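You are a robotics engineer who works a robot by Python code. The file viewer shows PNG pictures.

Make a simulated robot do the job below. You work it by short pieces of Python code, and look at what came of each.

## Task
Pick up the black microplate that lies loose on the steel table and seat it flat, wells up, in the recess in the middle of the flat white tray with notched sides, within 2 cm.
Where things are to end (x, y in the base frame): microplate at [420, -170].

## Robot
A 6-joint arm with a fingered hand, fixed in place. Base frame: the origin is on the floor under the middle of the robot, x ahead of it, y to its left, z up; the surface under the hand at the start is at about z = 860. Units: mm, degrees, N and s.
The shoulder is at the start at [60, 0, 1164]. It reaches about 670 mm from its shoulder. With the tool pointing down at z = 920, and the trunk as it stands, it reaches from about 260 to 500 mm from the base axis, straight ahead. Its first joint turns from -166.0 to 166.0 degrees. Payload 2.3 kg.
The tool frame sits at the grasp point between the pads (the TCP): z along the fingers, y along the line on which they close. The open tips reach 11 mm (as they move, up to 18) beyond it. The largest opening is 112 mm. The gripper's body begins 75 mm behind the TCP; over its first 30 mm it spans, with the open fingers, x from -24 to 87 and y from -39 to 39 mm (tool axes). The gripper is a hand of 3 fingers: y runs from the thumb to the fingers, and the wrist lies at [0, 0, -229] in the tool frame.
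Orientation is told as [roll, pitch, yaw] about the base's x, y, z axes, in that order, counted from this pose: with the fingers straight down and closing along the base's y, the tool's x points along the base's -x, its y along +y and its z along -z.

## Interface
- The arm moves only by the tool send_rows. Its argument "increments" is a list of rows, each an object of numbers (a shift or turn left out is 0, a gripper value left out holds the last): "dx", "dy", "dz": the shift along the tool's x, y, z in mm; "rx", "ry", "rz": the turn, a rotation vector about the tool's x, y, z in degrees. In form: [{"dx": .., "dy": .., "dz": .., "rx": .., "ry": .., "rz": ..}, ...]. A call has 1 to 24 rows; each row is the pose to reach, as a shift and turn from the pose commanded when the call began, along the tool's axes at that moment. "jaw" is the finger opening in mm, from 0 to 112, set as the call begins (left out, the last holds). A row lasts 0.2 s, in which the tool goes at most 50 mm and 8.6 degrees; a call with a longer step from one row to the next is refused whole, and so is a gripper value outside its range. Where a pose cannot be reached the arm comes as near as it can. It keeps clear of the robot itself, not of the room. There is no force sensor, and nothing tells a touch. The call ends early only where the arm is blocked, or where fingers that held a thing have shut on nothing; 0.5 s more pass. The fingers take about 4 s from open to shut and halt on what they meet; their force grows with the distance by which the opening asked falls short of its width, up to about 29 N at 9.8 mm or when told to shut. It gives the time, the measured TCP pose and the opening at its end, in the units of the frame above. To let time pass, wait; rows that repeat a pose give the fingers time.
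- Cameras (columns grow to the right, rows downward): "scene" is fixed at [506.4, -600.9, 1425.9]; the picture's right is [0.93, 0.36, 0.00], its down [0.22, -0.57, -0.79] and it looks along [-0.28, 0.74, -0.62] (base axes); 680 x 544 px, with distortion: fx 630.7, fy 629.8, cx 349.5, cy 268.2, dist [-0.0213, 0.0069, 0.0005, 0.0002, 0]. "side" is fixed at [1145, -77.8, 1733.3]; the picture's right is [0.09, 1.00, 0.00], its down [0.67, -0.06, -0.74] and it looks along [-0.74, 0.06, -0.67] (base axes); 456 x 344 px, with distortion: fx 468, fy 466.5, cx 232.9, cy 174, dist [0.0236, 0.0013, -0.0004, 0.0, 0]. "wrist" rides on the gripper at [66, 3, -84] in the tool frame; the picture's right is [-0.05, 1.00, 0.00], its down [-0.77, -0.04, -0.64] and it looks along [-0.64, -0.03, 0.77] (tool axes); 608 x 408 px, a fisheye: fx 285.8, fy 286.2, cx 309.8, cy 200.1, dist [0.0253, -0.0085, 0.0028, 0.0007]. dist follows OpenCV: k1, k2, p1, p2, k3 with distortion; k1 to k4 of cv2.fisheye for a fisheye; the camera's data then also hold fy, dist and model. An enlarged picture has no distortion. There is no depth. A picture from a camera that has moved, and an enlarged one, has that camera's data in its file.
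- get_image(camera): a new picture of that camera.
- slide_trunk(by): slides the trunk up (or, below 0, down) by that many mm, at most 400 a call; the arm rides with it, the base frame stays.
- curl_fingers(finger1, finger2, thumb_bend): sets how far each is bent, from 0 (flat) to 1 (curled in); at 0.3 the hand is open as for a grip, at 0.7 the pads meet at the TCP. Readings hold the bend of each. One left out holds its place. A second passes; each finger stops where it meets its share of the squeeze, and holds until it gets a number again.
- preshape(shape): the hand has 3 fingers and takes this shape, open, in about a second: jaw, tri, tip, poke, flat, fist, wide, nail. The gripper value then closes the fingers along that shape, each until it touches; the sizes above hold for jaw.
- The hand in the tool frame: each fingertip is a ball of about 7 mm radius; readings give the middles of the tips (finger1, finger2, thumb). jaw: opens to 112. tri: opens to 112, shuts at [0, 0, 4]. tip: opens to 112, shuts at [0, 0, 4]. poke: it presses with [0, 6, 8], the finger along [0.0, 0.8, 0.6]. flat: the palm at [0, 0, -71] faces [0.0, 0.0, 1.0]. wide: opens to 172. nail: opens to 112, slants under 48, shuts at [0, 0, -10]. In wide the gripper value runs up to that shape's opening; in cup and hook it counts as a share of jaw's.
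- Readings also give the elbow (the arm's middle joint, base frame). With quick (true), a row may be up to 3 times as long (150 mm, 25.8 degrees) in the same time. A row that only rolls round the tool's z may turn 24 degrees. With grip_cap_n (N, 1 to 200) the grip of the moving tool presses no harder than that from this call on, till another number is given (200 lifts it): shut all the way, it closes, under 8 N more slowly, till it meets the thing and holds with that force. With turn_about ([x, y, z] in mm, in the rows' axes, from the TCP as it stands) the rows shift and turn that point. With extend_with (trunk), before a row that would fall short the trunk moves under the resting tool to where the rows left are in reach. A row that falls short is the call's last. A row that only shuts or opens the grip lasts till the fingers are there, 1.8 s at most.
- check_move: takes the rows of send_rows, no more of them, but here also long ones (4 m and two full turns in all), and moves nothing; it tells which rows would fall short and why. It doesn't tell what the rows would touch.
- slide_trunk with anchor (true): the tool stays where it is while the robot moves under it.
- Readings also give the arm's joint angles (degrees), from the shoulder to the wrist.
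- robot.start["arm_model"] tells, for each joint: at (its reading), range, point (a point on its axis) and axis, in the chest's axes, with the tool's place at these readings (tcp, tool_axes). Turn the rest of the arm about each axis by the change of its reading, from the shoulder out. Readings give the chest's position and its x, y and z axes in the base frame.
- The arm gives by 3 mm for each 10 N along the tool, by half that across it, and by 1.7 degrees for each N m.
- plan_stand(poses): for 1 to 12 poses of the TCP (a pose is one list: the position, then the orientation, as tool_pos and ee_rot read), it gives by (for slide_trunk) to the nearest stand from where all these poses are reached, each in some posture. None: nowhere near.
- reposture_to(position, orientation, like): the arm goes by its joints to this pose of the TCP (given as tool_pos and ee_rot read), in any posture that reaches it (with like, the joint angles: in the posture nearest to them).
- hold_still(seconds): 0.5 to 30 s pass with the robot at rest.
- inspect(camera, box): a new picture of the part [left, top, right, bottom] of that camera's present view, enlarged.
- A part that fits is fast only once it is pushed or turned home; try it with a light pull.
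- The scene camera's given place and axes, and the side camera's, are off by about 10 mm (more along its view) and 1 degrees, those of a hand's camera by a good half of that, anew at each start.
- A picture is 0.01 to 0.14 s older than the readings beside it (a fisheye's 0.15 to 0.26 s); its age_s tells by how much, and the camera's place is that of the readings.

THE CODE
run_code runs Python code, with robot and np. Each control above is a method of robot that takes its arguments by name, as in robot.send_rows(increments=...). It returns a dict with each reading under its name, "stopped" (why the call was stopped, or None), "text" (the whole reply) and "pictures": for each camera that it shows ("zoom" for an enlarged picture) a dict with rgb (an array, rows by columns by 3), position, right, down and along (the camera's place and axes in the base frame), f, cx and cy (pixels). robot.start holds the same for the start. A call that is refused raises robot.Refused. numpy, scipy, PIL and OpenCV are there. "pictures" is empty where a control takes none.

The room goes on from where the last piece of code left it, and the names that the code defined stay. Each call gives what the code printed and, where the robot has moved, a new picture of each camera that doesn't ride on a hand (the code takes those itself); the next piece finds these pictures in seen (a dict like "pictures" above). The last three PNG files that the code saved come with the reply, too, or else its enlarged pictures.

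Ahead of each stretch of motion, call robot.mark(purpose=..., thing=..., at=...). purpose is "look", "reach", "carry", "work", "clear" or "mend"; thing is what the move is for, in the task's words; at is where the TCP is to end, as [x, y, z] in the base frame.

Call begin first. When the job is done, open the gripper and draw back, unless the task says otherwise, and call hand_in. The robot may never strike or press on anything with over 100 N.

Request:
begin()

```text
The code runs in /workdir/runs/start0.
time_s: 0.0
tool_pos: [354.1, -30.5, 1143.6]
ee_rot: [-0.1, 0.0, 0.1]
gripper_width: 112.0
shape: jaw
bend: [0.3, 0.3, 0.3]
fingertips: [[10.5, 61.6, 4.8], [-10.1, 62.3, 4.6], [0.2, -63.2, 3.8]]
joint angles: [6.2, 13.8, 0.0, 86.2, -29.0, 95.9, -125.2]
elbow: [140.5, -10.0, 1380.9]
trunk travel left (down, up): [-519.0, 71.0]
chest position: [-1.2, 0.6, 1164.3]
chest axes: [[1.0, -0.0002, 0.0005], [0.0002, 1.0, -0.0011], [-0.0005, 0.0011, 1.0]]
at 0 s; pictures: scene, side
```

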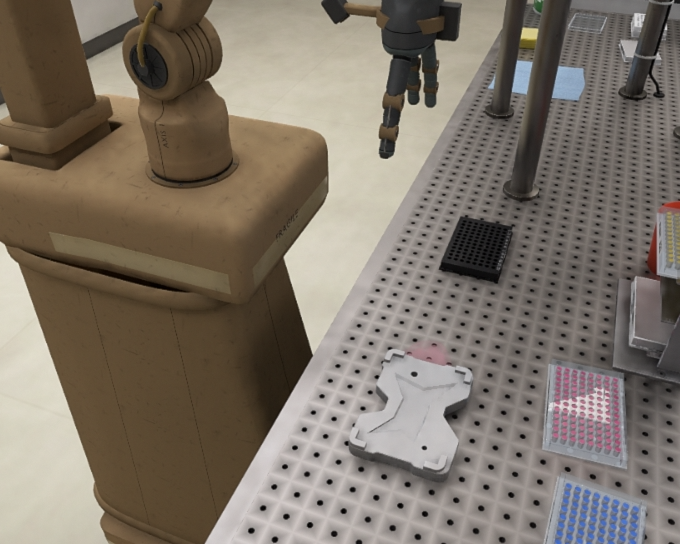

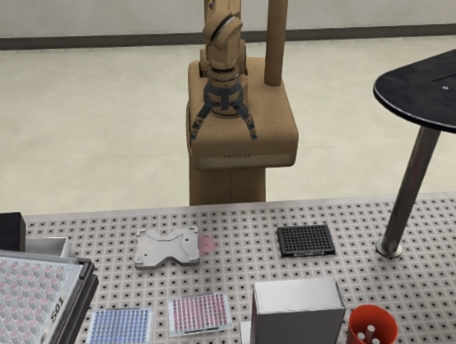

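```python
from PIL import Image
import cv2
print(robot.start.keys())
print(robot.start['arm_model'])
def sv(p,n,s=1):
    im=Image.fromarray(p['rgb'])
    if s!=1: im=im.resize((int(im.width*s),int(im.height*s)),Image.LANCZOS)
    im.save(n)
z1=robot.inspect(camera='scene',box=[420,195,540,295])['pictures']['zoom']
z2=robot.inspect(camera='scene',box=[325,330,505,495])['pictures']['zoom']
w0=robot.get_image(camera='wrist')['pictures']['wrist']
for z in (z1,z2,w0): print({k:(v if k!='rgb' else v.shape) for k,v in z.items()})
sv(z1,'a.png');sv(z2,'b.png');sv(w0,'c.png',2)
```

```text
dict_keys(['stopped', 'text', 'time_s', 'tool_pos', 'ee_rot', 'gripper_width', 'shape', 'bend', 'fingertips', 'joint angles', 'elbow', 'trunk travel left (down, up)', 'chest position', 'chest axes', 'pictures', 'arm_model'])
{'at': [6.18, 13.77, 0.0, 86.18, -29.01, 95.92, -125.17], 'range': [[-164.0, 164.0], [-84.0, 118.0], [0.0, 0.0], [2.0, 147.0], [-164.0, 164.0], [-164.0, 164.0], [-172.0, 172.0]], 'point': [[60.5, -1.1, -141.2], [60.6, -1.2, 0.1], [76.9, -3.1, 66.7], [143.8, -10.5, 215.1], [215.1, -18.2, 232.9], [355.8, -33.4, 208.0], [355.7, -33.3, 138.0]], 'axis': [[-0.0005, 0.0011, -1.0], [0.1076, 0.9942, 0.001], [0.0, 0.0, 0.0], [0.1076, 0.9942, 0.001], [0.9792, -0.1058, -0.1733], [0.4989, 0.7082, -0.4995], [-0.0003, 0.0012, -1.0]], 'slides': [False, False, False, False, False, False, False], 'tcp': [355.7, -33.1, -20.7], 'tool_axes': [[-1.0, 0.0005, 0.0003], [0.0005, 1.0, 0.0012], [-0.0003, 0.0012, -1.0]]}
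{'position': array([ 506.4, -600.9, 1425.9]), 'right': array([0.9336, 0.3583, 0.    ]), 'down': array([ 0.2206, -0.5747, -0.7881]), 'along': array([-0.2824,  0.7357, -0.6156]), 'f': 3429.2, 'cx': -370.8, 'cy': 399.3, 'age_s': 0.068, 'rgb': (545, 680, 3)}
{'position': array([ 506.4, -600.9, 1425.9]), 'right': array([0.9336, 0.3583, 0.    ]), 'down': array([ 0.2206, -0.5747, -0.7881]), 'along': array([-0.2824,  0.7357, -0.6156]), 'f': 2073.0, 'cx': 123.9, 'cy': -203.6, 'age_s': 0.068, 'rgb': (545, 680, 3)}
{'position': array([ 287.6,  -27.6, 1228.1]), 'right': array([ 4.870e-02,  9.988e-01, -9.000e-04]), 'down': array([ 0.7705, -0.0371,  0.6364]), 'along': array([ 0.6356, -0.0317, -0.7714]), 'f': 285.8, 'cx': 309.8, 'cy': 200.1, 'fy': 286.2, 'dist': array([ 0.0253, -0.0085,  0.0028,  0.0007]), 'model': 'fisheye', 'age_s': 0.199, 'rgb': (408, 608, 3)}
at 0 s; pictures: a.png, b.png, c.png
```

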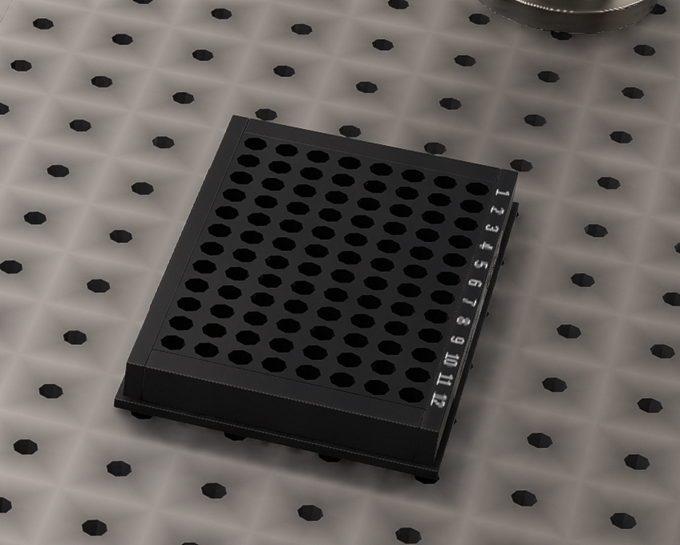

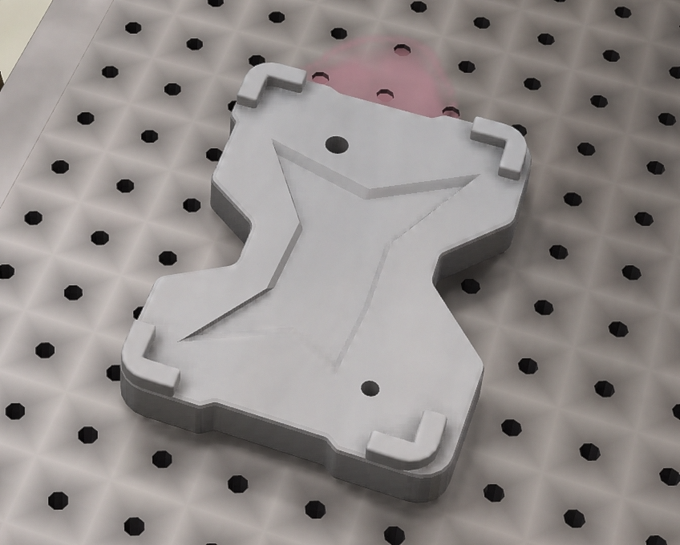

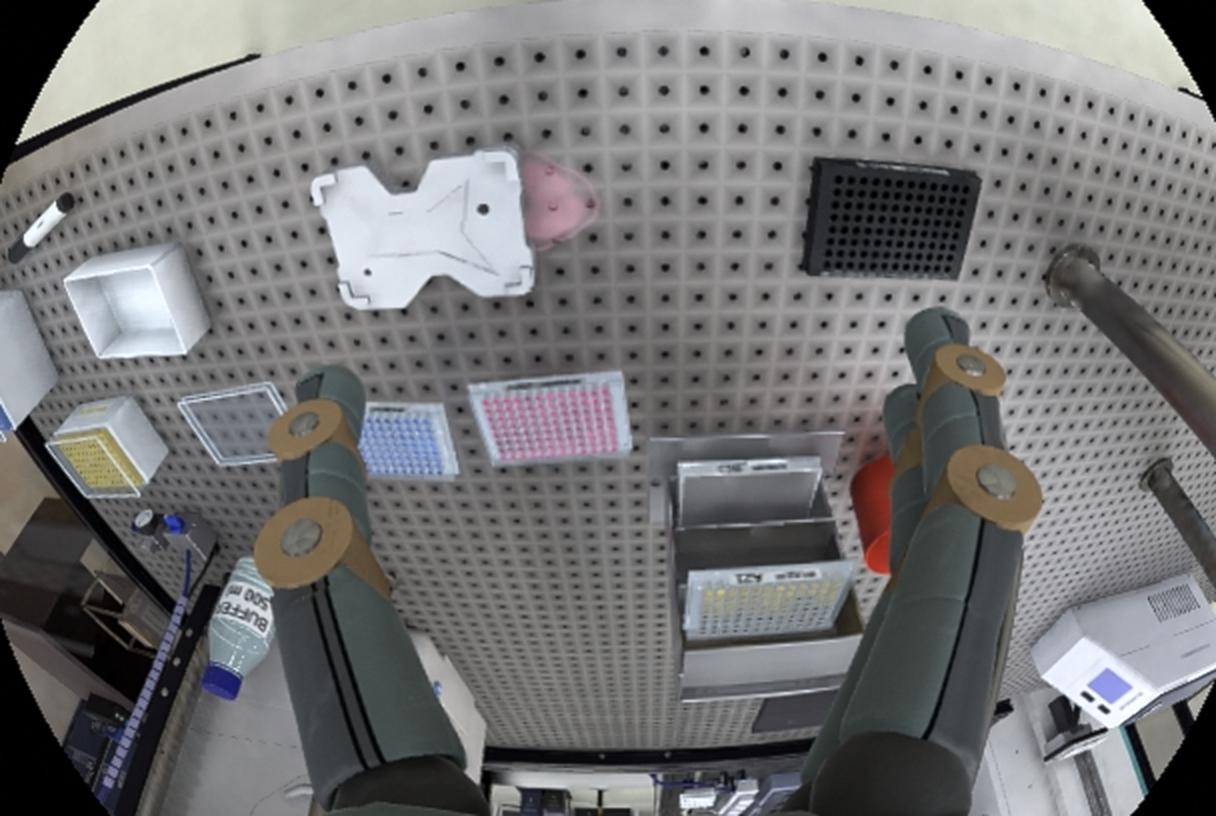

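```python
z3=robot.inspect(camera='wrist',box=[390,60,505,155])['pictures']['zoom']
z4=robot.inspect(camera='wrist',box=[145,60,285,170])['pictures']['zoom']
z5=robot.inspect(camera='side',box=[265,210,345,270])['pictures']['zoom']
z6=robot.inspect(camera='side',box=[125,215,210,280])['pictures']['zoom']
for z in (z3,z4,z5,z6): print({k:(v if k!='rgb' else v.shape) for k,v in z.items()})
sv(z3,'a.png',2);sv(z4,'b.png',2)
Image.fromarray(np.hstack([z5['rgb'],z6['rgb']])).resize((456*4,344*2),Image.LANCZOS).save('c.png')
```

```text
{'position': array([ 287.6,  -27.6, 1228.1]), 'right': array([ 4.870e-02,  9.988e-01, -9.000e-04]), 'down': array([ 0.7705, -0.0371,  0.6364]), 'along': array([ 0.6356, -0.0317, -0.7714]), 'f': 1020.9, 'cx': -296.2, 'cy': 710.9, 'age_s': 0.199, 'rgb': (608, 608, 3)}
{'position': array([ 287.6,  -27.6, 1228.1]), 'right': array([ 4.870e-02,  9.988e-01, -9.000e-04]), 'down': array([ 0.7705, -0.0371,  0.6364]), 'along': array([ 0.6356, -0.0317, -0.7714]), 'f': 981.9, 'cx': 693.4, 'cy': 650.1, 'age_s': 0.199, 'rgb': (608, 608, 3)}
{'position': array([1145. ,  -77.8, 1733.3]), 'right': array([0.0856, 0.9963, 0.    ]), 'down': array([ 0.6669, -0.0573, -0.743 ]), 'along': array([-0.7403,  0.0636, -0.6693]), 'f': 2671.5, 'cx': -183.1, 'cy': -204.3, 'age_s': 0.084, 'rgb': (347, 456, 3)}
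{'position': array([1145. ,  -77.8, 1733.3]), 'right': array([0.0856, 0.9963, 0.    ]), 'down': array([ 0.6669, -0.0573, -0.743 ]), 'along': array([-0.7403,  0.0636, -0.6693]), 'f': 2492.5, 'cx': 575.8, 'cy': -218.9, 'age_s': 0.084, 'rgb': (347, 456, 3)}
at 0 s; pictures: a.png, b.png, c.png
```

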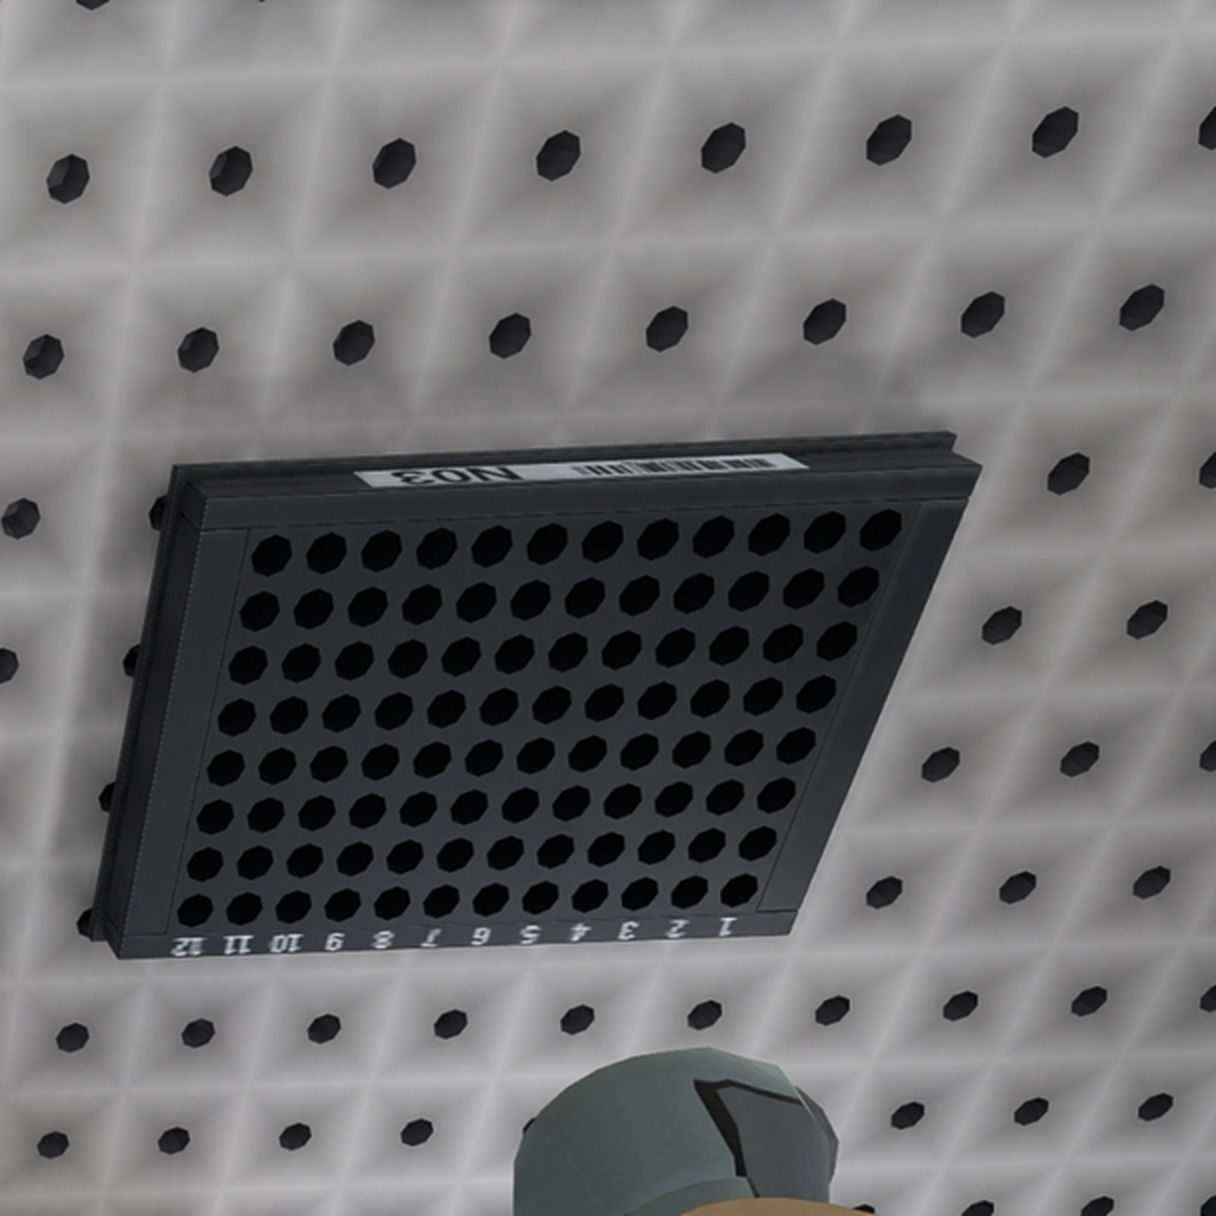

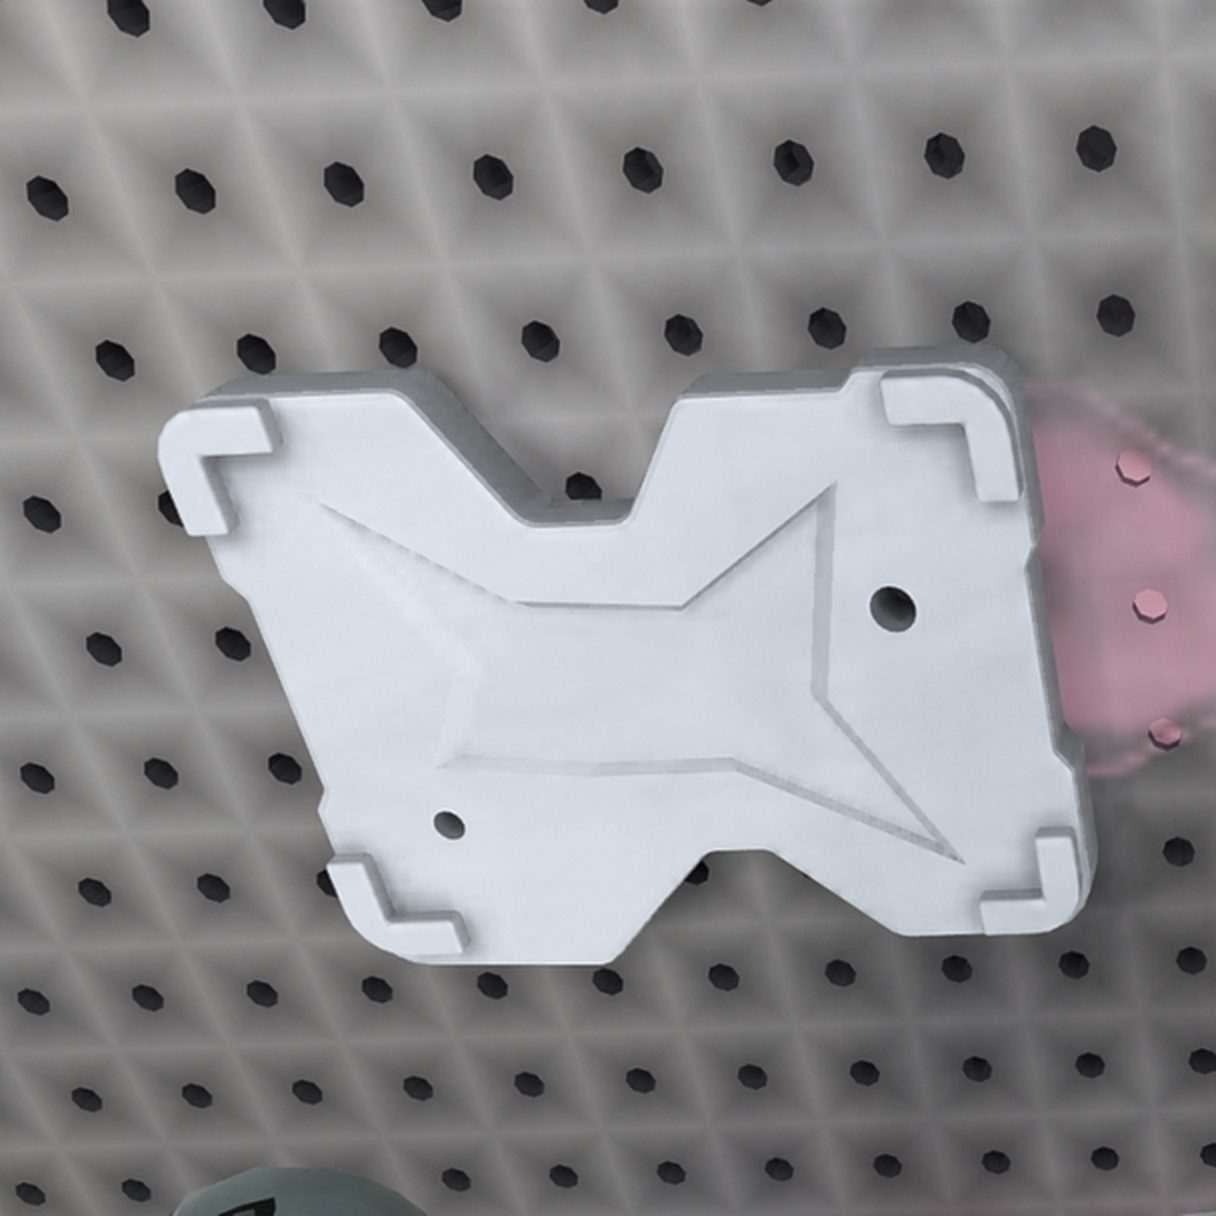

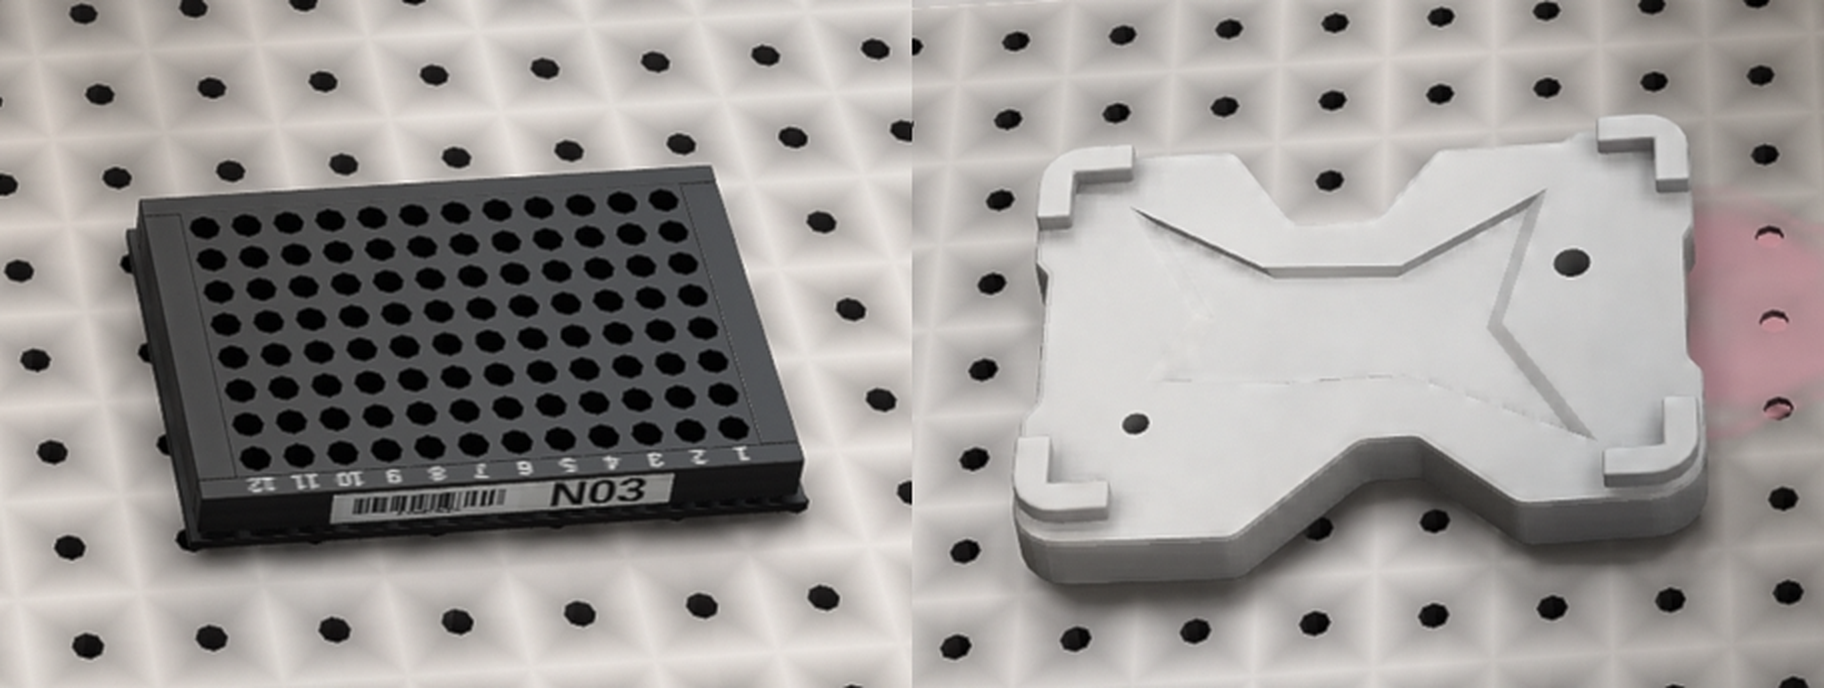

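```python
from scipy.spatial.transform import Rotation as Rot
from scipy.optimize import least_squares
from scipy import ndimage as ndi
np.set_printoptions(precision=2,suppress=True,linewidth=160)
def Rof(p):
    M=np.array([p['right'],p['down'],p['along']]).T
    u,s,vt=np.linalg.svd(M);return u@vt
def cray(p,uv):
    uv=np.atleast_2d(np.array(uv,float))
    if p.get('model')=='fisheye':
        K=np.array([[p['f'],0,p['cx']],[0,p['fy'],p['cy']],[0,0,1]])
        n=cv2.fisheye.undistortPoints(uv[None],K,np.array(p['dist']))[0]
    elif 'dist' in p:
        K=np.array([[p['f'],0,p['cx']],[0,p['fy'],p['cy']],[0,0,1]])
        n=cv2.undistortPoints(uv[None],K,np.array(p['dist'])).reshape(-1,2)
    else:
        n=(uv-[p['cx'],p['cy']])/p['f']
    return np.c_[n,np.ones(len(n))]
def ray(p,uv): return cray(p,uv)@Rof(p).T
def onz(p,uv,z):
    d=ray(p,uv);t=(z-p['position'][2])/d[:,2]
    return p['position']+d*t[:,None]
def tri(obs):
    A=np.zeros((3,3));b=np.zeros(3)
    L=[]
    for p,uv in obs:
        d=ray(p,uv)[0];d/=np.linalg.norm(d);M=np.eye(3)-np.outer(d,d);A+=M;b+=M@p['position'];L.append((M,p['position']))
    X=np.linalg.solve(A,b)
    return X,np.array([np.linalg.norm(M@(X-o)) for M,o in L])
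# plate top corners: (xmin,ymin),(xmin,ymax),(xmax,ymax),(xmax,ymin)
pl={'z1':[(126,362),(233,115),(518,170),(438,432)],'z3':[(205/2,501/2),(982/2,465/2),(790/2,933/2),(119/2,959/2)],'z5':[(140/2,200/2*347/344),(711/2,166/2*347/344),(803/2,458/2*347/344),(200/2,498/2*347/344)]}
for i in range(4): print(tri([(z1,pl['z1'][i]),(z3,pl['z3'][i]),(z5,pl['z5'][i])]))
s6=lambda u,v:((u-912)/2,v/2*347/344)
print(tri([(z2,(336.5,145)),(z4,(893/2,609/2)),(z6,s6(1571,263))]))
print(tri([(z2,(370,388)),(z4,(449/2,825/2)),(z6,s6(1135,424))]))
def holes(p,amin=40,amax=2500):
    g=cv2.cvtColor(p['rgb'],cv2.COLOR_RGB2GRAY).astype(float)
    bg=ndi.median_filter(g[::4,::4],size=15);bg=cv2.resize(bg,(g.shape[1],g.shape[0]))
    m=(g<0.6*bg)&(bg>70)
    lab,n=ndi.label(m);out=[]
    for i,sl in enumerate(ndi.find_objects(lab)):
        mm=ndi.binary_fill_holes(lab[sl]==i+1);a=mm.sum()
        if a<amin or a>amax: continue
        if sl[0].start==0 or sl[1].start==0 or sl[0].stop==g.shape[0] or sl[1].stop==g.shape[1]: continue
        ys,xs=np.nonzero(mm)
        hull=cv2.convexHull(np.c_[xs,ys].astype(np.int32))
        if cv2.contourArea(hull)>1.05*a: continue
        out.append((xs.mean()+sl[1].start,ys.mean()+sl[0].start,a))
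    return np.array(out)
for n,z in zip('123456',(z1,z2,z3,z4,z5,z6)):
    h=holes(z);P=onz(z,h[:,:2],860);print(n,len(h));print(np.c_[P[:,:2],h[:,2]][:14].T)
```

```text
(array([385.97,  97.63, 880.  ]), array([15.29,  3.23, 12.92]))
(array([386.11, 221.33, 879.4 ]), array([16.33,  4.09, 12.97]))
(array([466.88, 221.22, 880.2 ]), array([16.51,  4.1 , 13.32]))
(array([466.7 ,  97.74, 879.95]), array([15.33,  3.15, 13.22]))
(array([ 409.09, -120.74,  881.44]), array([13.43,  1.33, 12.73]))
(array([ 446.66, -213.9 ,  881.29]), array([13.31,  1.01, 12.97]))
1 51
[[476.68 349.47 425.43 298.94 374.91 324.32 400.25 476.17 349.76 425.56 299.2  375.09 450.95 324.53]
 [376.59 325.23 350.88 299.42 325.08 299.4  325.13 350.88 299.33 325.18 273.64 299.31 325.12 273.58]
 [137.   177.   182.   189.   185.   188.   195.   188.   191.   191.   191.   193.   202.   204.  ]]
2 60
[[402.66 478.09 352.48 427.89 302.16 377.62 453.07 327.41 478.29 352.28 428.03 302.45 453.25 327.63]
 [ -8.15  17.44 -33.74  -8.14 -59.34 -33.66  -8.05 -59.13  -8.05 -58.84 -33.56 -84.66 -33.51 -84.66]
 [155.   149.   150.   158.   157.   152.   160.   162.   161.   140.   167.   164.   166.   175.  ]]
3 42
[[346.5  346.32 346.13 345.91 345.75 345.55 345.39 371.78 371.59 371.39 371.21 371.01 370.83 370.66]
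 [222.3  197.25 172.19 147.09 122.05  96.99  71.97 247.39 222.29 197.19 172.12 147.02 121.97  96.9 ]
 [405.   410.   398.   397.   391.   391.   383.   350.   342.   343.   344.   338.   337.   334.  ]]
4 61
[[ 344.26  344.04  343.89  343.71  343.52  343.33  343.17  342.96  369.32  369.16  368.94  368.75  368.59  368.41]
 [ -78.46 -103.51 -128.49 -153.53 -178.54 -203.55 -228.52 -253.56  -78.68 -103.72 -128.77 -153.82 -178.79 -203.83]
 [ 344.    338.    339.    337.    333.    332.    331.    331.    299.    297.    294.    293.    292.    288.  ]]
5 127
[[328.62 354.62 354.42 354.28 354.16 354.03 353.87 353.69 353.49 379.24 379.11 378.96 378.78 378.65]
 [ 93.44 267.79 242.93 218.06 193.13 168.21 143.31 118.37  93.43 242.98 218.1  193.17 168.2  143.36]
 [112.   119.   116.   118.   120.   116.   119.   120.   123.   125.   123.   119.   120.   119.  ]]
6 37
[[ 327.09  326.91  326.73  326.61  326.44  352.39  352.23  352.04  351.9   351.79  351.62  351.44  351.28  377.31]
 [-156.28 -181.25 -206.29 -231.37 -256.4   -81.34 -106.31 -131.29 -156.33 -181.34 -206.33 -231.42 -256.45  -81.3 ]
 [ 102.    103.    103.    107.    107.    109.    105.    110.    110.    111.    111.    112.    112.    116.  ]]
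at 0 s; pictures: none, as the robot has not moved
```

```python
def zoom(c,b): return robot.inspect(camera=c,box=b)['pictures']['zoom']
Zs={'scene':[z1,z2]+[zoom('scene',b) for b in ([230,440,360,544],[420,440,550,544],[500,200,630,304],[500,280,630,384],[370,250,500,354],[540,100,670,204],[420,100,550,204])],
    'side':[z5,z6]+[zoom('side',b) for b in ([190,205,280,273],[60,215,150,283],[350,195,450,270],[370,270,456,340],[200,260,280,320])],
    'wrist':[z3,z4]+[zoom('wrist',b) for b in ([280,20,400,140],[270,110,400,220],[200,230,330,350],[110,140,240,210])]}
def fitgrid(zs,seed=None,C0=None,R0=None,zt=860,verbose=True,amin=30):
    p=zs[0]
    rays=np.vstack([cray(z,holes(z,amin,9000)[:,:2]) for z in zs if len(holes(z,amin,9000))])
    rays/=np.linalg.norm(rays,axis=1)[:,None]
    R=Rof(p) if R0 is None else R0.copy()
    if C0 is None:
        C=p['position']-[0,0,zt]
        d=rays@R.T;P=C+d*(-C[2]/d[:,2])[:,None]
        k=np.argmin(np.linalg.norm(P[:,:2]-seed,axis=1))
        C=C-(P[k]-np.round(P[k]/25)*25)
    else: C=C0.copy()
    for rad,tol in ((70,5),(120,4),(200,3),(300,2),(600,1.5),(900,1),(900,.6)):
        d=rays@R.T;P=C+d*(-C[2]/d[:,2])[:,None]
        G=np.round(P/25)*25
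        ok=(np.linalg.norm(P-G,axis=1)<tol)&(np.linalg.norm(P[:,:2]-seed,axis=1)<rad)
        if ok.sum()<6: continue
        def res(x):
            Rr=Rot.from_rotvec(x[:3]).as_matrix()@R
            v=(G[ok]-(C+x[3:]))@Rr;v/=np.linalg.norm(v,axis=1)[:,None]
            return ((v-rays[ok])*1000).ravel()
        s=least_squares(res,np.zeros(6),loss='soft_l1',f_scale=.3,x_scale=[1e-3]*3+[1]*3)
        R=Rot.from_rotvec(s.x[:3]).as_matrix()@R;C=C+s.x[3:]
    if verbose: print('n',ok.sum(),len(ok),'rms mrad',np.sqrt(np.mean(s.fun**2)),'C',C,'given-C',p['position']-C,'drot',np.degrees(Rot.from_matrix(R@Rof(p).T).as_rotvec()))
    return R,C
cal={c:fitgrid(Zs[c],seed=np.array([400,20])) for c in Zs}
def T(p,RC):
    q=dict(p);R,C=RC;q['position']=C;q['right'],q['down'],q['along']=R.T;return q
print(onz(T(z1,cal['scene']),pl['z1'],15));print(onz(T(z3,cal['wrist']),pl['z3'],15));print(onz(T(z5,cal['side']),pl['z5'],15))
```

```text
n 523 549 rms mrad 0.045203832005084425 C [ 497.45 -582.48  568.38] given-C [  8.95 -18.42 857.52] drot [-0.63 -0.22 -0.32]
n 302 419 rms mrad 0.02517925434278374 C [1148.26  -75.2   868.47] given-C [ -3.26  -2.6  864.83] drot [0.31 0.36 0.07]
n 477 500 rms mrad 0.09859980633100536 C [296.24 -24.5  367.84] given-C [ -8.64  -3.1  860.26] drot [-0.04  0.49  0.44]
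[[369.26 125.01  15.  ]
 [369.55 248.53  15.  ]
 [450.91 249.61  15.  ]
 [450.94 124.81  15.  ]]
[[394.36 100.66  15.  ]
 [393.92 224.44  15.  ]
 [475.23 224.81  15.  ]
 [475.53 101.12  15.  ]]
[[395.33 101.02  15.  ]
 [395.41 224.84  15.  ]
 [476.12 224.64  15.  ]
 [476.51 100.55  15.  ]]
at 0 s; pictures: 022_zoom.png, 023_zoom.png, 024_zoom.png
```

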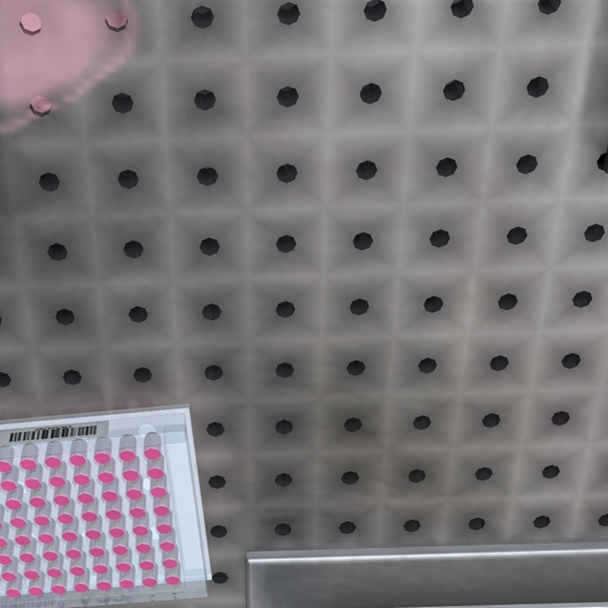

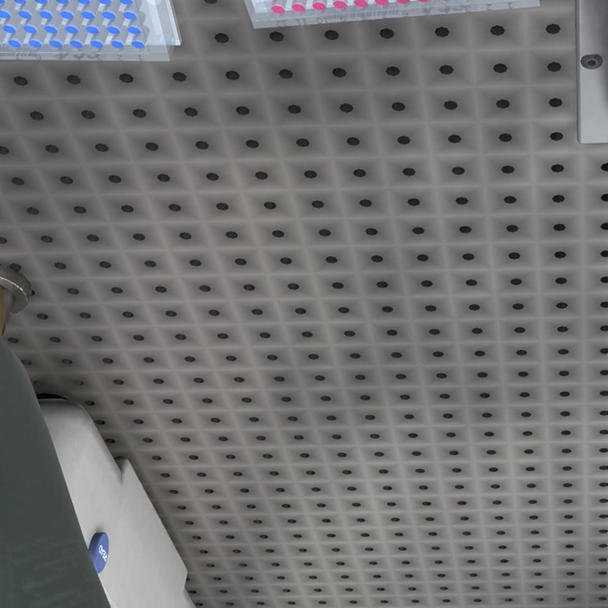

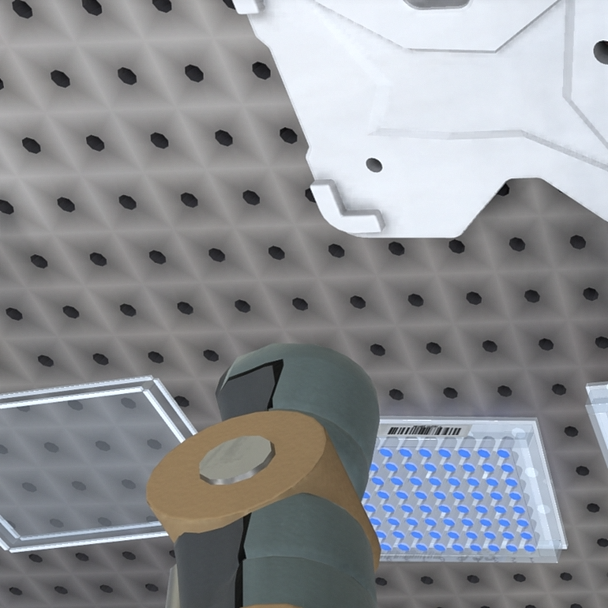

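```python
cal['scene']=(cal['scene'][0],cal['scene'][1]+[25,-25,0])
S=lambda z:T(z,cal['scene']);D=lambda z:T(z,cal['side']);W=lambda z:T(z,cal['wrist'])
for i in range(4): print(tri([(S(z1),pl['z1'][i]),(W(z3),pl['z3'][i]),(D(z5),pl['z5'][i])]))
print('flange',tri([(S(z1),(114,402)),(W(z3),(173/2,466/2)),(D(z5),(126/2,231/2*347/344))]),tri([(S(z1),(519,203)),(D(z5),(808/2,499/2*347/344))]),tri([(S(z1),(437,472)),(D(z5),(188/2,542/2*347/344))]))
print('tray holes',tri([(S(z2),(336.5,145)),(W(z4),(893/2,609/2)),(D(z6),s6(1571,263))]))
print(tri([(S(z2),(370,388)),(W(z4),(449/2,825/2)),(D(z6),s6(1135,424))]))
print('inner corners top')
for a,b,c in (((141,357),(203,457),(1074,176)),((271,75),(964,424),(1655,138)),((507,142),(1043,899),(1667,447)),((414,444),(389,920),(1048,484))):
    print(tri([(S(z2),a),(W(z4),np.array(b)/2),(D(z6),s6(*c))]))
def proj(p,X):
    v=(np.atleast_2d(X)-p['position'])@Rof(p)
    if p.get('model')=='fisheye':
        K=np.array([[p['f'],0,p['cx']],[0,p['fy'],p['cy']],[0,0,1]])
        return cv2.fisheye.distortPoints((v[:,:2]/v[:,2:])[None],K,np.array(p['dist']))[0]
    return v[:,:2]/v[:,2:]*p['f']+[p['cx'],p['cy']]
def ortho(p,x0,x1,y0,y1,z,s=6):
    xs=np.arange(x0,x1,1/s);ys=np.arange(y0,y1,1/s)
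    Y,X=np.meshgrid(ys,xs)
    uv=proj(p,np.c_[X.ravel(),Y.ravel(),np.full(X.size,z)]).astype(np.float32)
    return cv2.remap(p['rgb'],uv[:,0].reshape(X.shape),uv[:,1].reshape(X.shape),cv2.INTER_CUBIC)
h1=zoom('scene',[345,40,475,170]);h2=zoom('side',[178,75,272,147])
sv(h1,'a.png',2);sv(h2,'b.png',3)
Image.fromarray(ortho(W(z4),365,500,-255,-75,20,7)).save('c.png')
```

```text
(array([394.39, 101.08,  14.13]), array([0.32, 0.24, 0.18]))
(array([394.28, 225.31,  13.77]), array([0.04, 0.02, 0.04]))
(array([475.69, 225.03,  14.56]), array([0.24, 0.25, 0.22]))
(array([475.86, 101.01,  14.2 ]), array([0.11, 0.37, 0.28]))
flange (array([392.35,  99.16,   1.68]), array([0.1 , 0.24, 0.22])) (array([477.59, 227.06,   2.78]), array([0.35, 0.35])) (array([477.74,  98.89,   2.75]), array([0.18, 0.18]))
tray holes (array([ 418.1 , -119.02,   15.82]), array([0.08, 0.07, 0.02]))
(array([ 456.1 , -212.94,   15.97]), array([0.1 , 0.04, 0.1 ]))
inner corners top
(array([ 386.15, -229.86,   19.49]), array([0.65, 0.38, 0.35]))
(array([386.77, -99.48,  20.61]), array([0.65, 0.56, 0.16]))
(array([474.41, -99.55,  19.44]), array([0.25, 0.46, 0.57]))
(array([ 474.09, -229.93,   19.42]), array([0.27, 0.07, 0.24]))
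at 0 s; pictures: a.png, b.png, c.png
```

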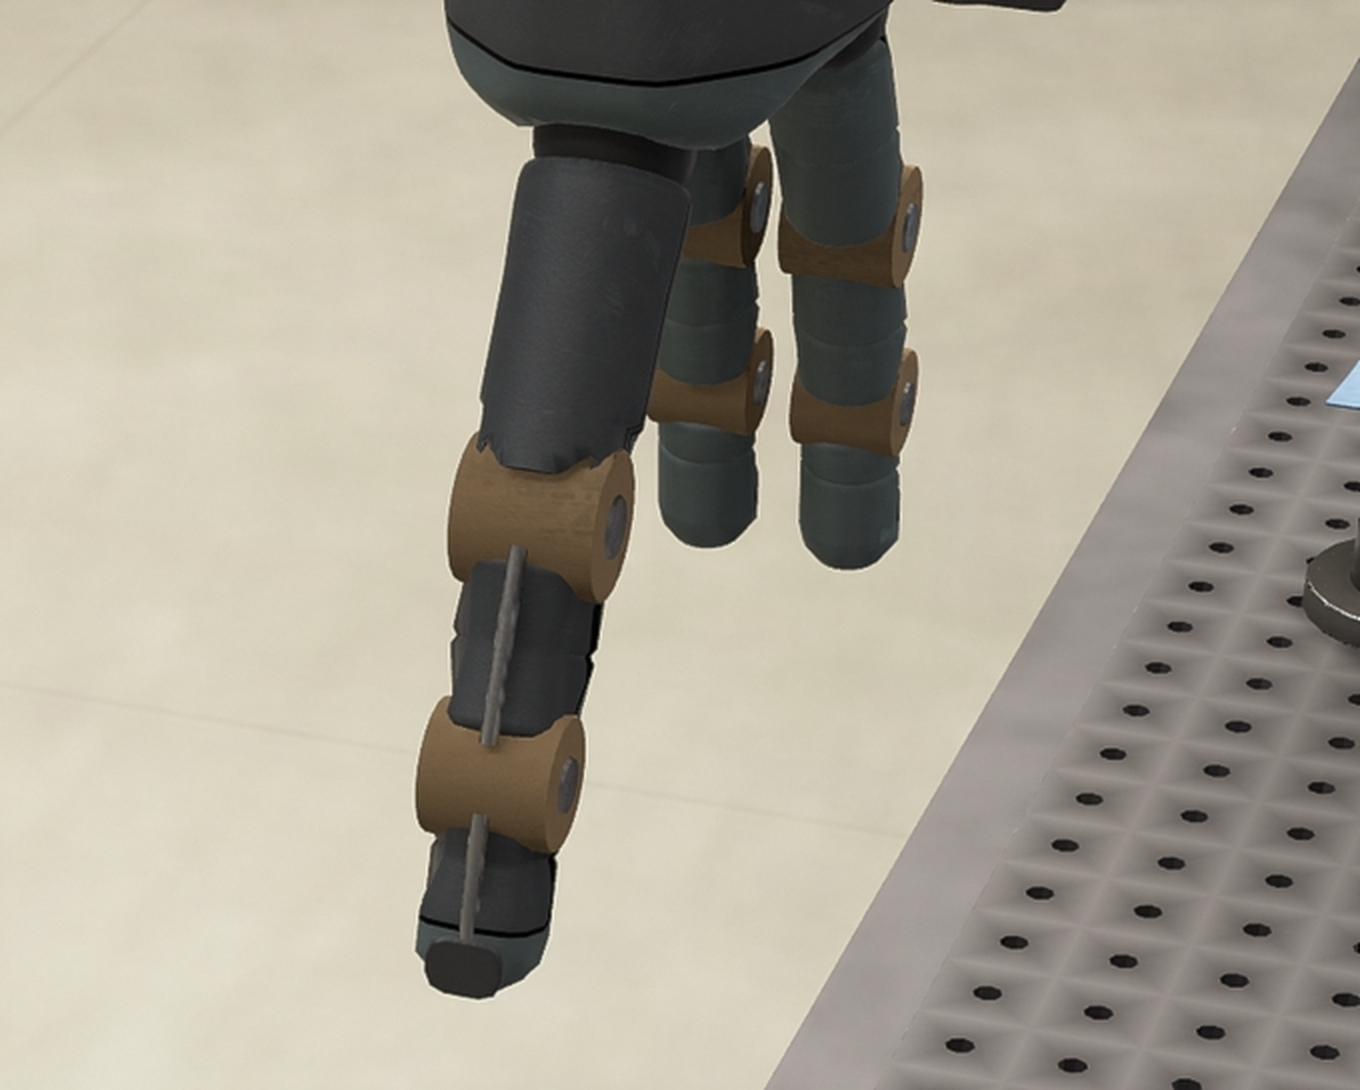

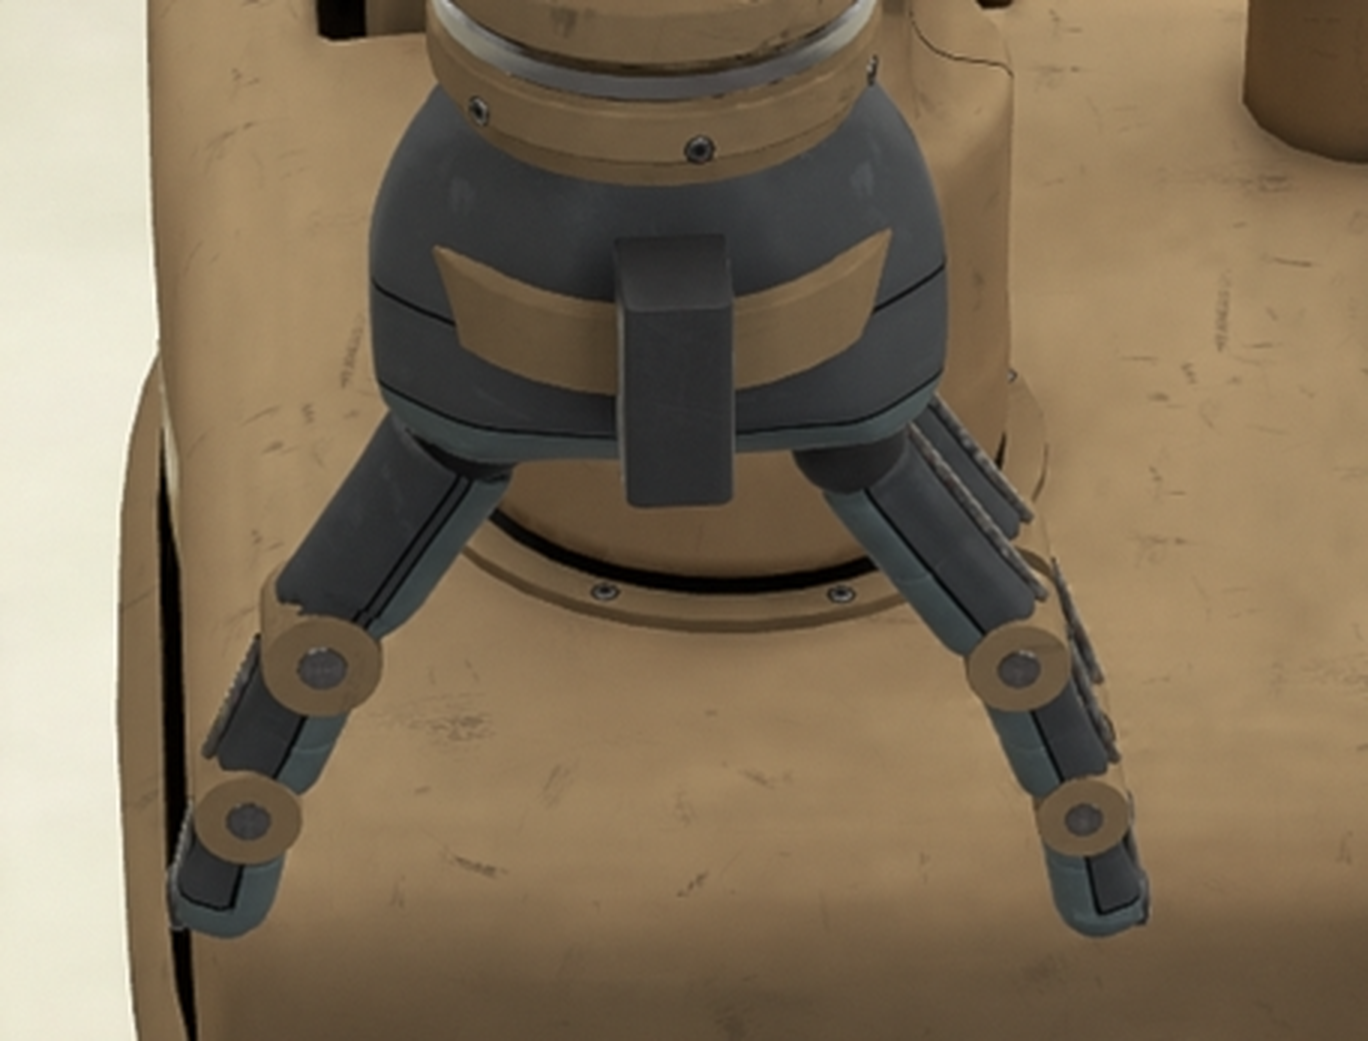

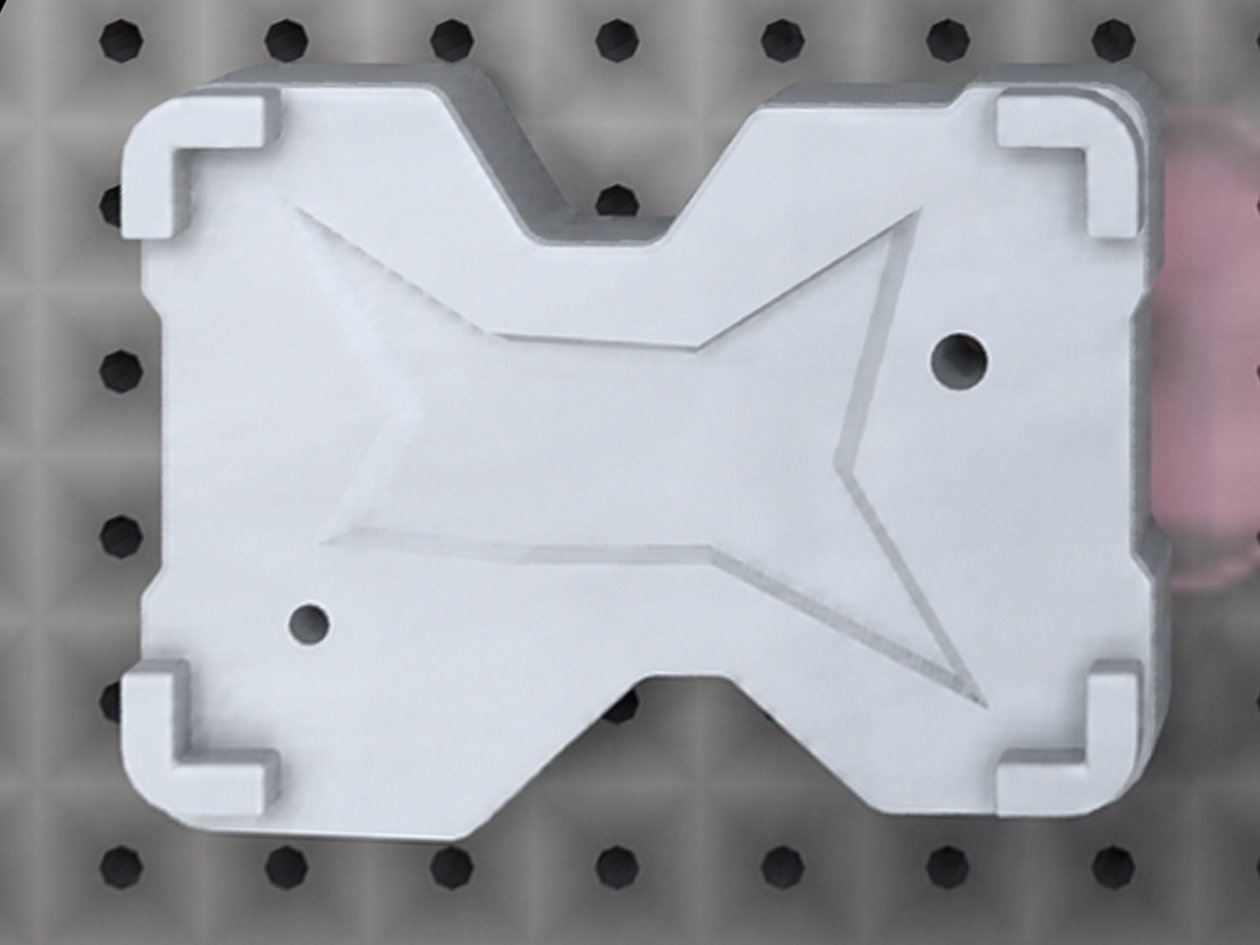

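```python
R0=np.diag([-1.,1,-1])
def Rtool(rpy): return Rot.from_euler('xyz',rpy,degrees=True).as_matrix()@R0
st=robot.start
tipsB=np.array(st['tool_pos'])+np.array([[10,63,4],[-10,63,4],[0,-64,3]])@Rtool(st['ee_rot']).T
tipsB2=np.array(st['tool_pos'])+np.array(st['fingertips'])@Rtool(st['ee_rot']).T
a=tri([(S(h1),(849/2,520/2)),(D(h2),(1098/3,890/3))]);b=tri([(S(h1),(482/2,930/2)),(D(h2),(228/3,888/3))])
print(a,tipsB[1]-a[0],tipsB2[1]-a[0]);print(b,tipsB[2]-b[0],tipsB2[2]-b[0])
for u,v in (((617,526),(322,667)),((568,785),(248,820)),((912,227),(1019,668)),((908,403),(1083,819))):
    print('pin',tri([(S(h1),np.array(u)/2),(D(h2),np.array(v)/3)]))
sd=st['pictures']['side'];sc=st['pictures']['scene']
print({k:v for k,v in sd.items() if k!='rgb'})
print('post',onz(D(sd),(388,250),0),onz(S(sc),(521,192),0))
for z in (250,300,350,400,450): print(z,onz(D(sd),[(430,125),(374,88),(400,116),(456,48)],z).ravel())
def rel(p0,R_0,p,R):
    d=R_0.T@(np.array(p)-p0);r=np.degrees(Rot.from_matrix(R_0.T@R).as_rotvec())
    return dict(dx=float(d[0]),dy=float(d[1]),dz=float(d[2]),rx=float(r[0]),ry=float(r[1]),rz=float(r[2]))
p0=np.array(st['tool_pos']);Rs=Rtool(st['ee_rot'])
for yaw in (-90,90):
    rows=[rel(p0,Rs,p,Rtool([0,0,yaw])) for p in ([426,160,940],[426,160,877],[426,160,930],[421,-168,930],[421,-168,893])]
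    print(yaw,robot.check_move(increments=rows)['text'])
sv(zoom('side',[300,20,456,280]),'a.png',2)
sv(zoom('wrist',[480,100,608,300]),'b.png',1)
sv(zoom('scene',[400,0,680,224]),'c.png',1)
```

```text
(array([374.18,  36.73, 279.08]), array([0.18, 0.18])) [-10.19  -4.22 860.41] [-10.09  -4.92 859.82]
(array([364.18, -88.39, 279.38]), array([0.09, 0.09])) [ -9.97  -6.12 861.33] [-10.17  -5.32 860.53]
pin (array([373.33, -73.29, 323.68]), array([0.13, 0.13]))
pin (array([372.51, -84.82, 297.43]), array([0.12, 0.12]))
pin (array([382.12,  23.18, 324.36]), array([0.19, 0.19]))
pin (array([381.51,  33.11, 297.51]), array([0.06, 0.06]))
{'position': array([1145. ,  -77.8, 1733.3]), 'right': array([0.09, 1.  , 0.  ]), 'down': array([ 0.67, -0.06, -0.74]), 'along': array([-0.74,  0.06, -0.67]), 'f': 468.0, 'cx': 232.9, 'cy': 174.0, 'fy': 466.5, 'dist': array([ 0.02,  0.  , -0.  ,  0.  ,  0.  ]), 'model': 'radial', 'age_s': 0.084}
post [[473.6 353.4   0. ]] [[471.23 354.72   0.  ]]
250 [324.08 443.09 250.   158.53 366.64 250.   283.9  388.48 250.   -33.61 664.21 250.  ]
300 [390.72 401.19 300.   238.55 330.92 300.   353.78 350.99 300.    61.94 604.43 300.  ]
350 [457.35 359.29 350.   318.56 295.2  350.   423.66 313.51 350.   157.48 544.65 350.  ]
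400 [523.98 317.39 400.   398.58 259.48 400.   493.53 276.02 400.   253.03 484.87 400.  ]
450 [590.61 275.49 450.   478.59 223.76 450.   563.41 238.53 450.   348.58 425.1  450.  ]
-90 every row is in reach
fingertips at the last pose, as now bent (base frame): [[484.0, -159.0, 888.0], [484.0, -179.0, 888.0], [359.0, -169.0, 889.0]]
90 would fall short: row 4, 5 (row 4: joint 6 at its end (1 is at the shoulder); short by 328.0 mm and 1.0 degrees; another posture of the arm reaches the last pose; with extend_with the robot looks for a place from which the rows are in reach)
fingertips at the last pose, as now bent (base frame): [[360.0, -179.0, 888.0], [360.0, -159.0, 888.0], [485.0, -169.0, 889.0]]
at 0 s; pictures: scene, side, a.png, b.png, c.png
```

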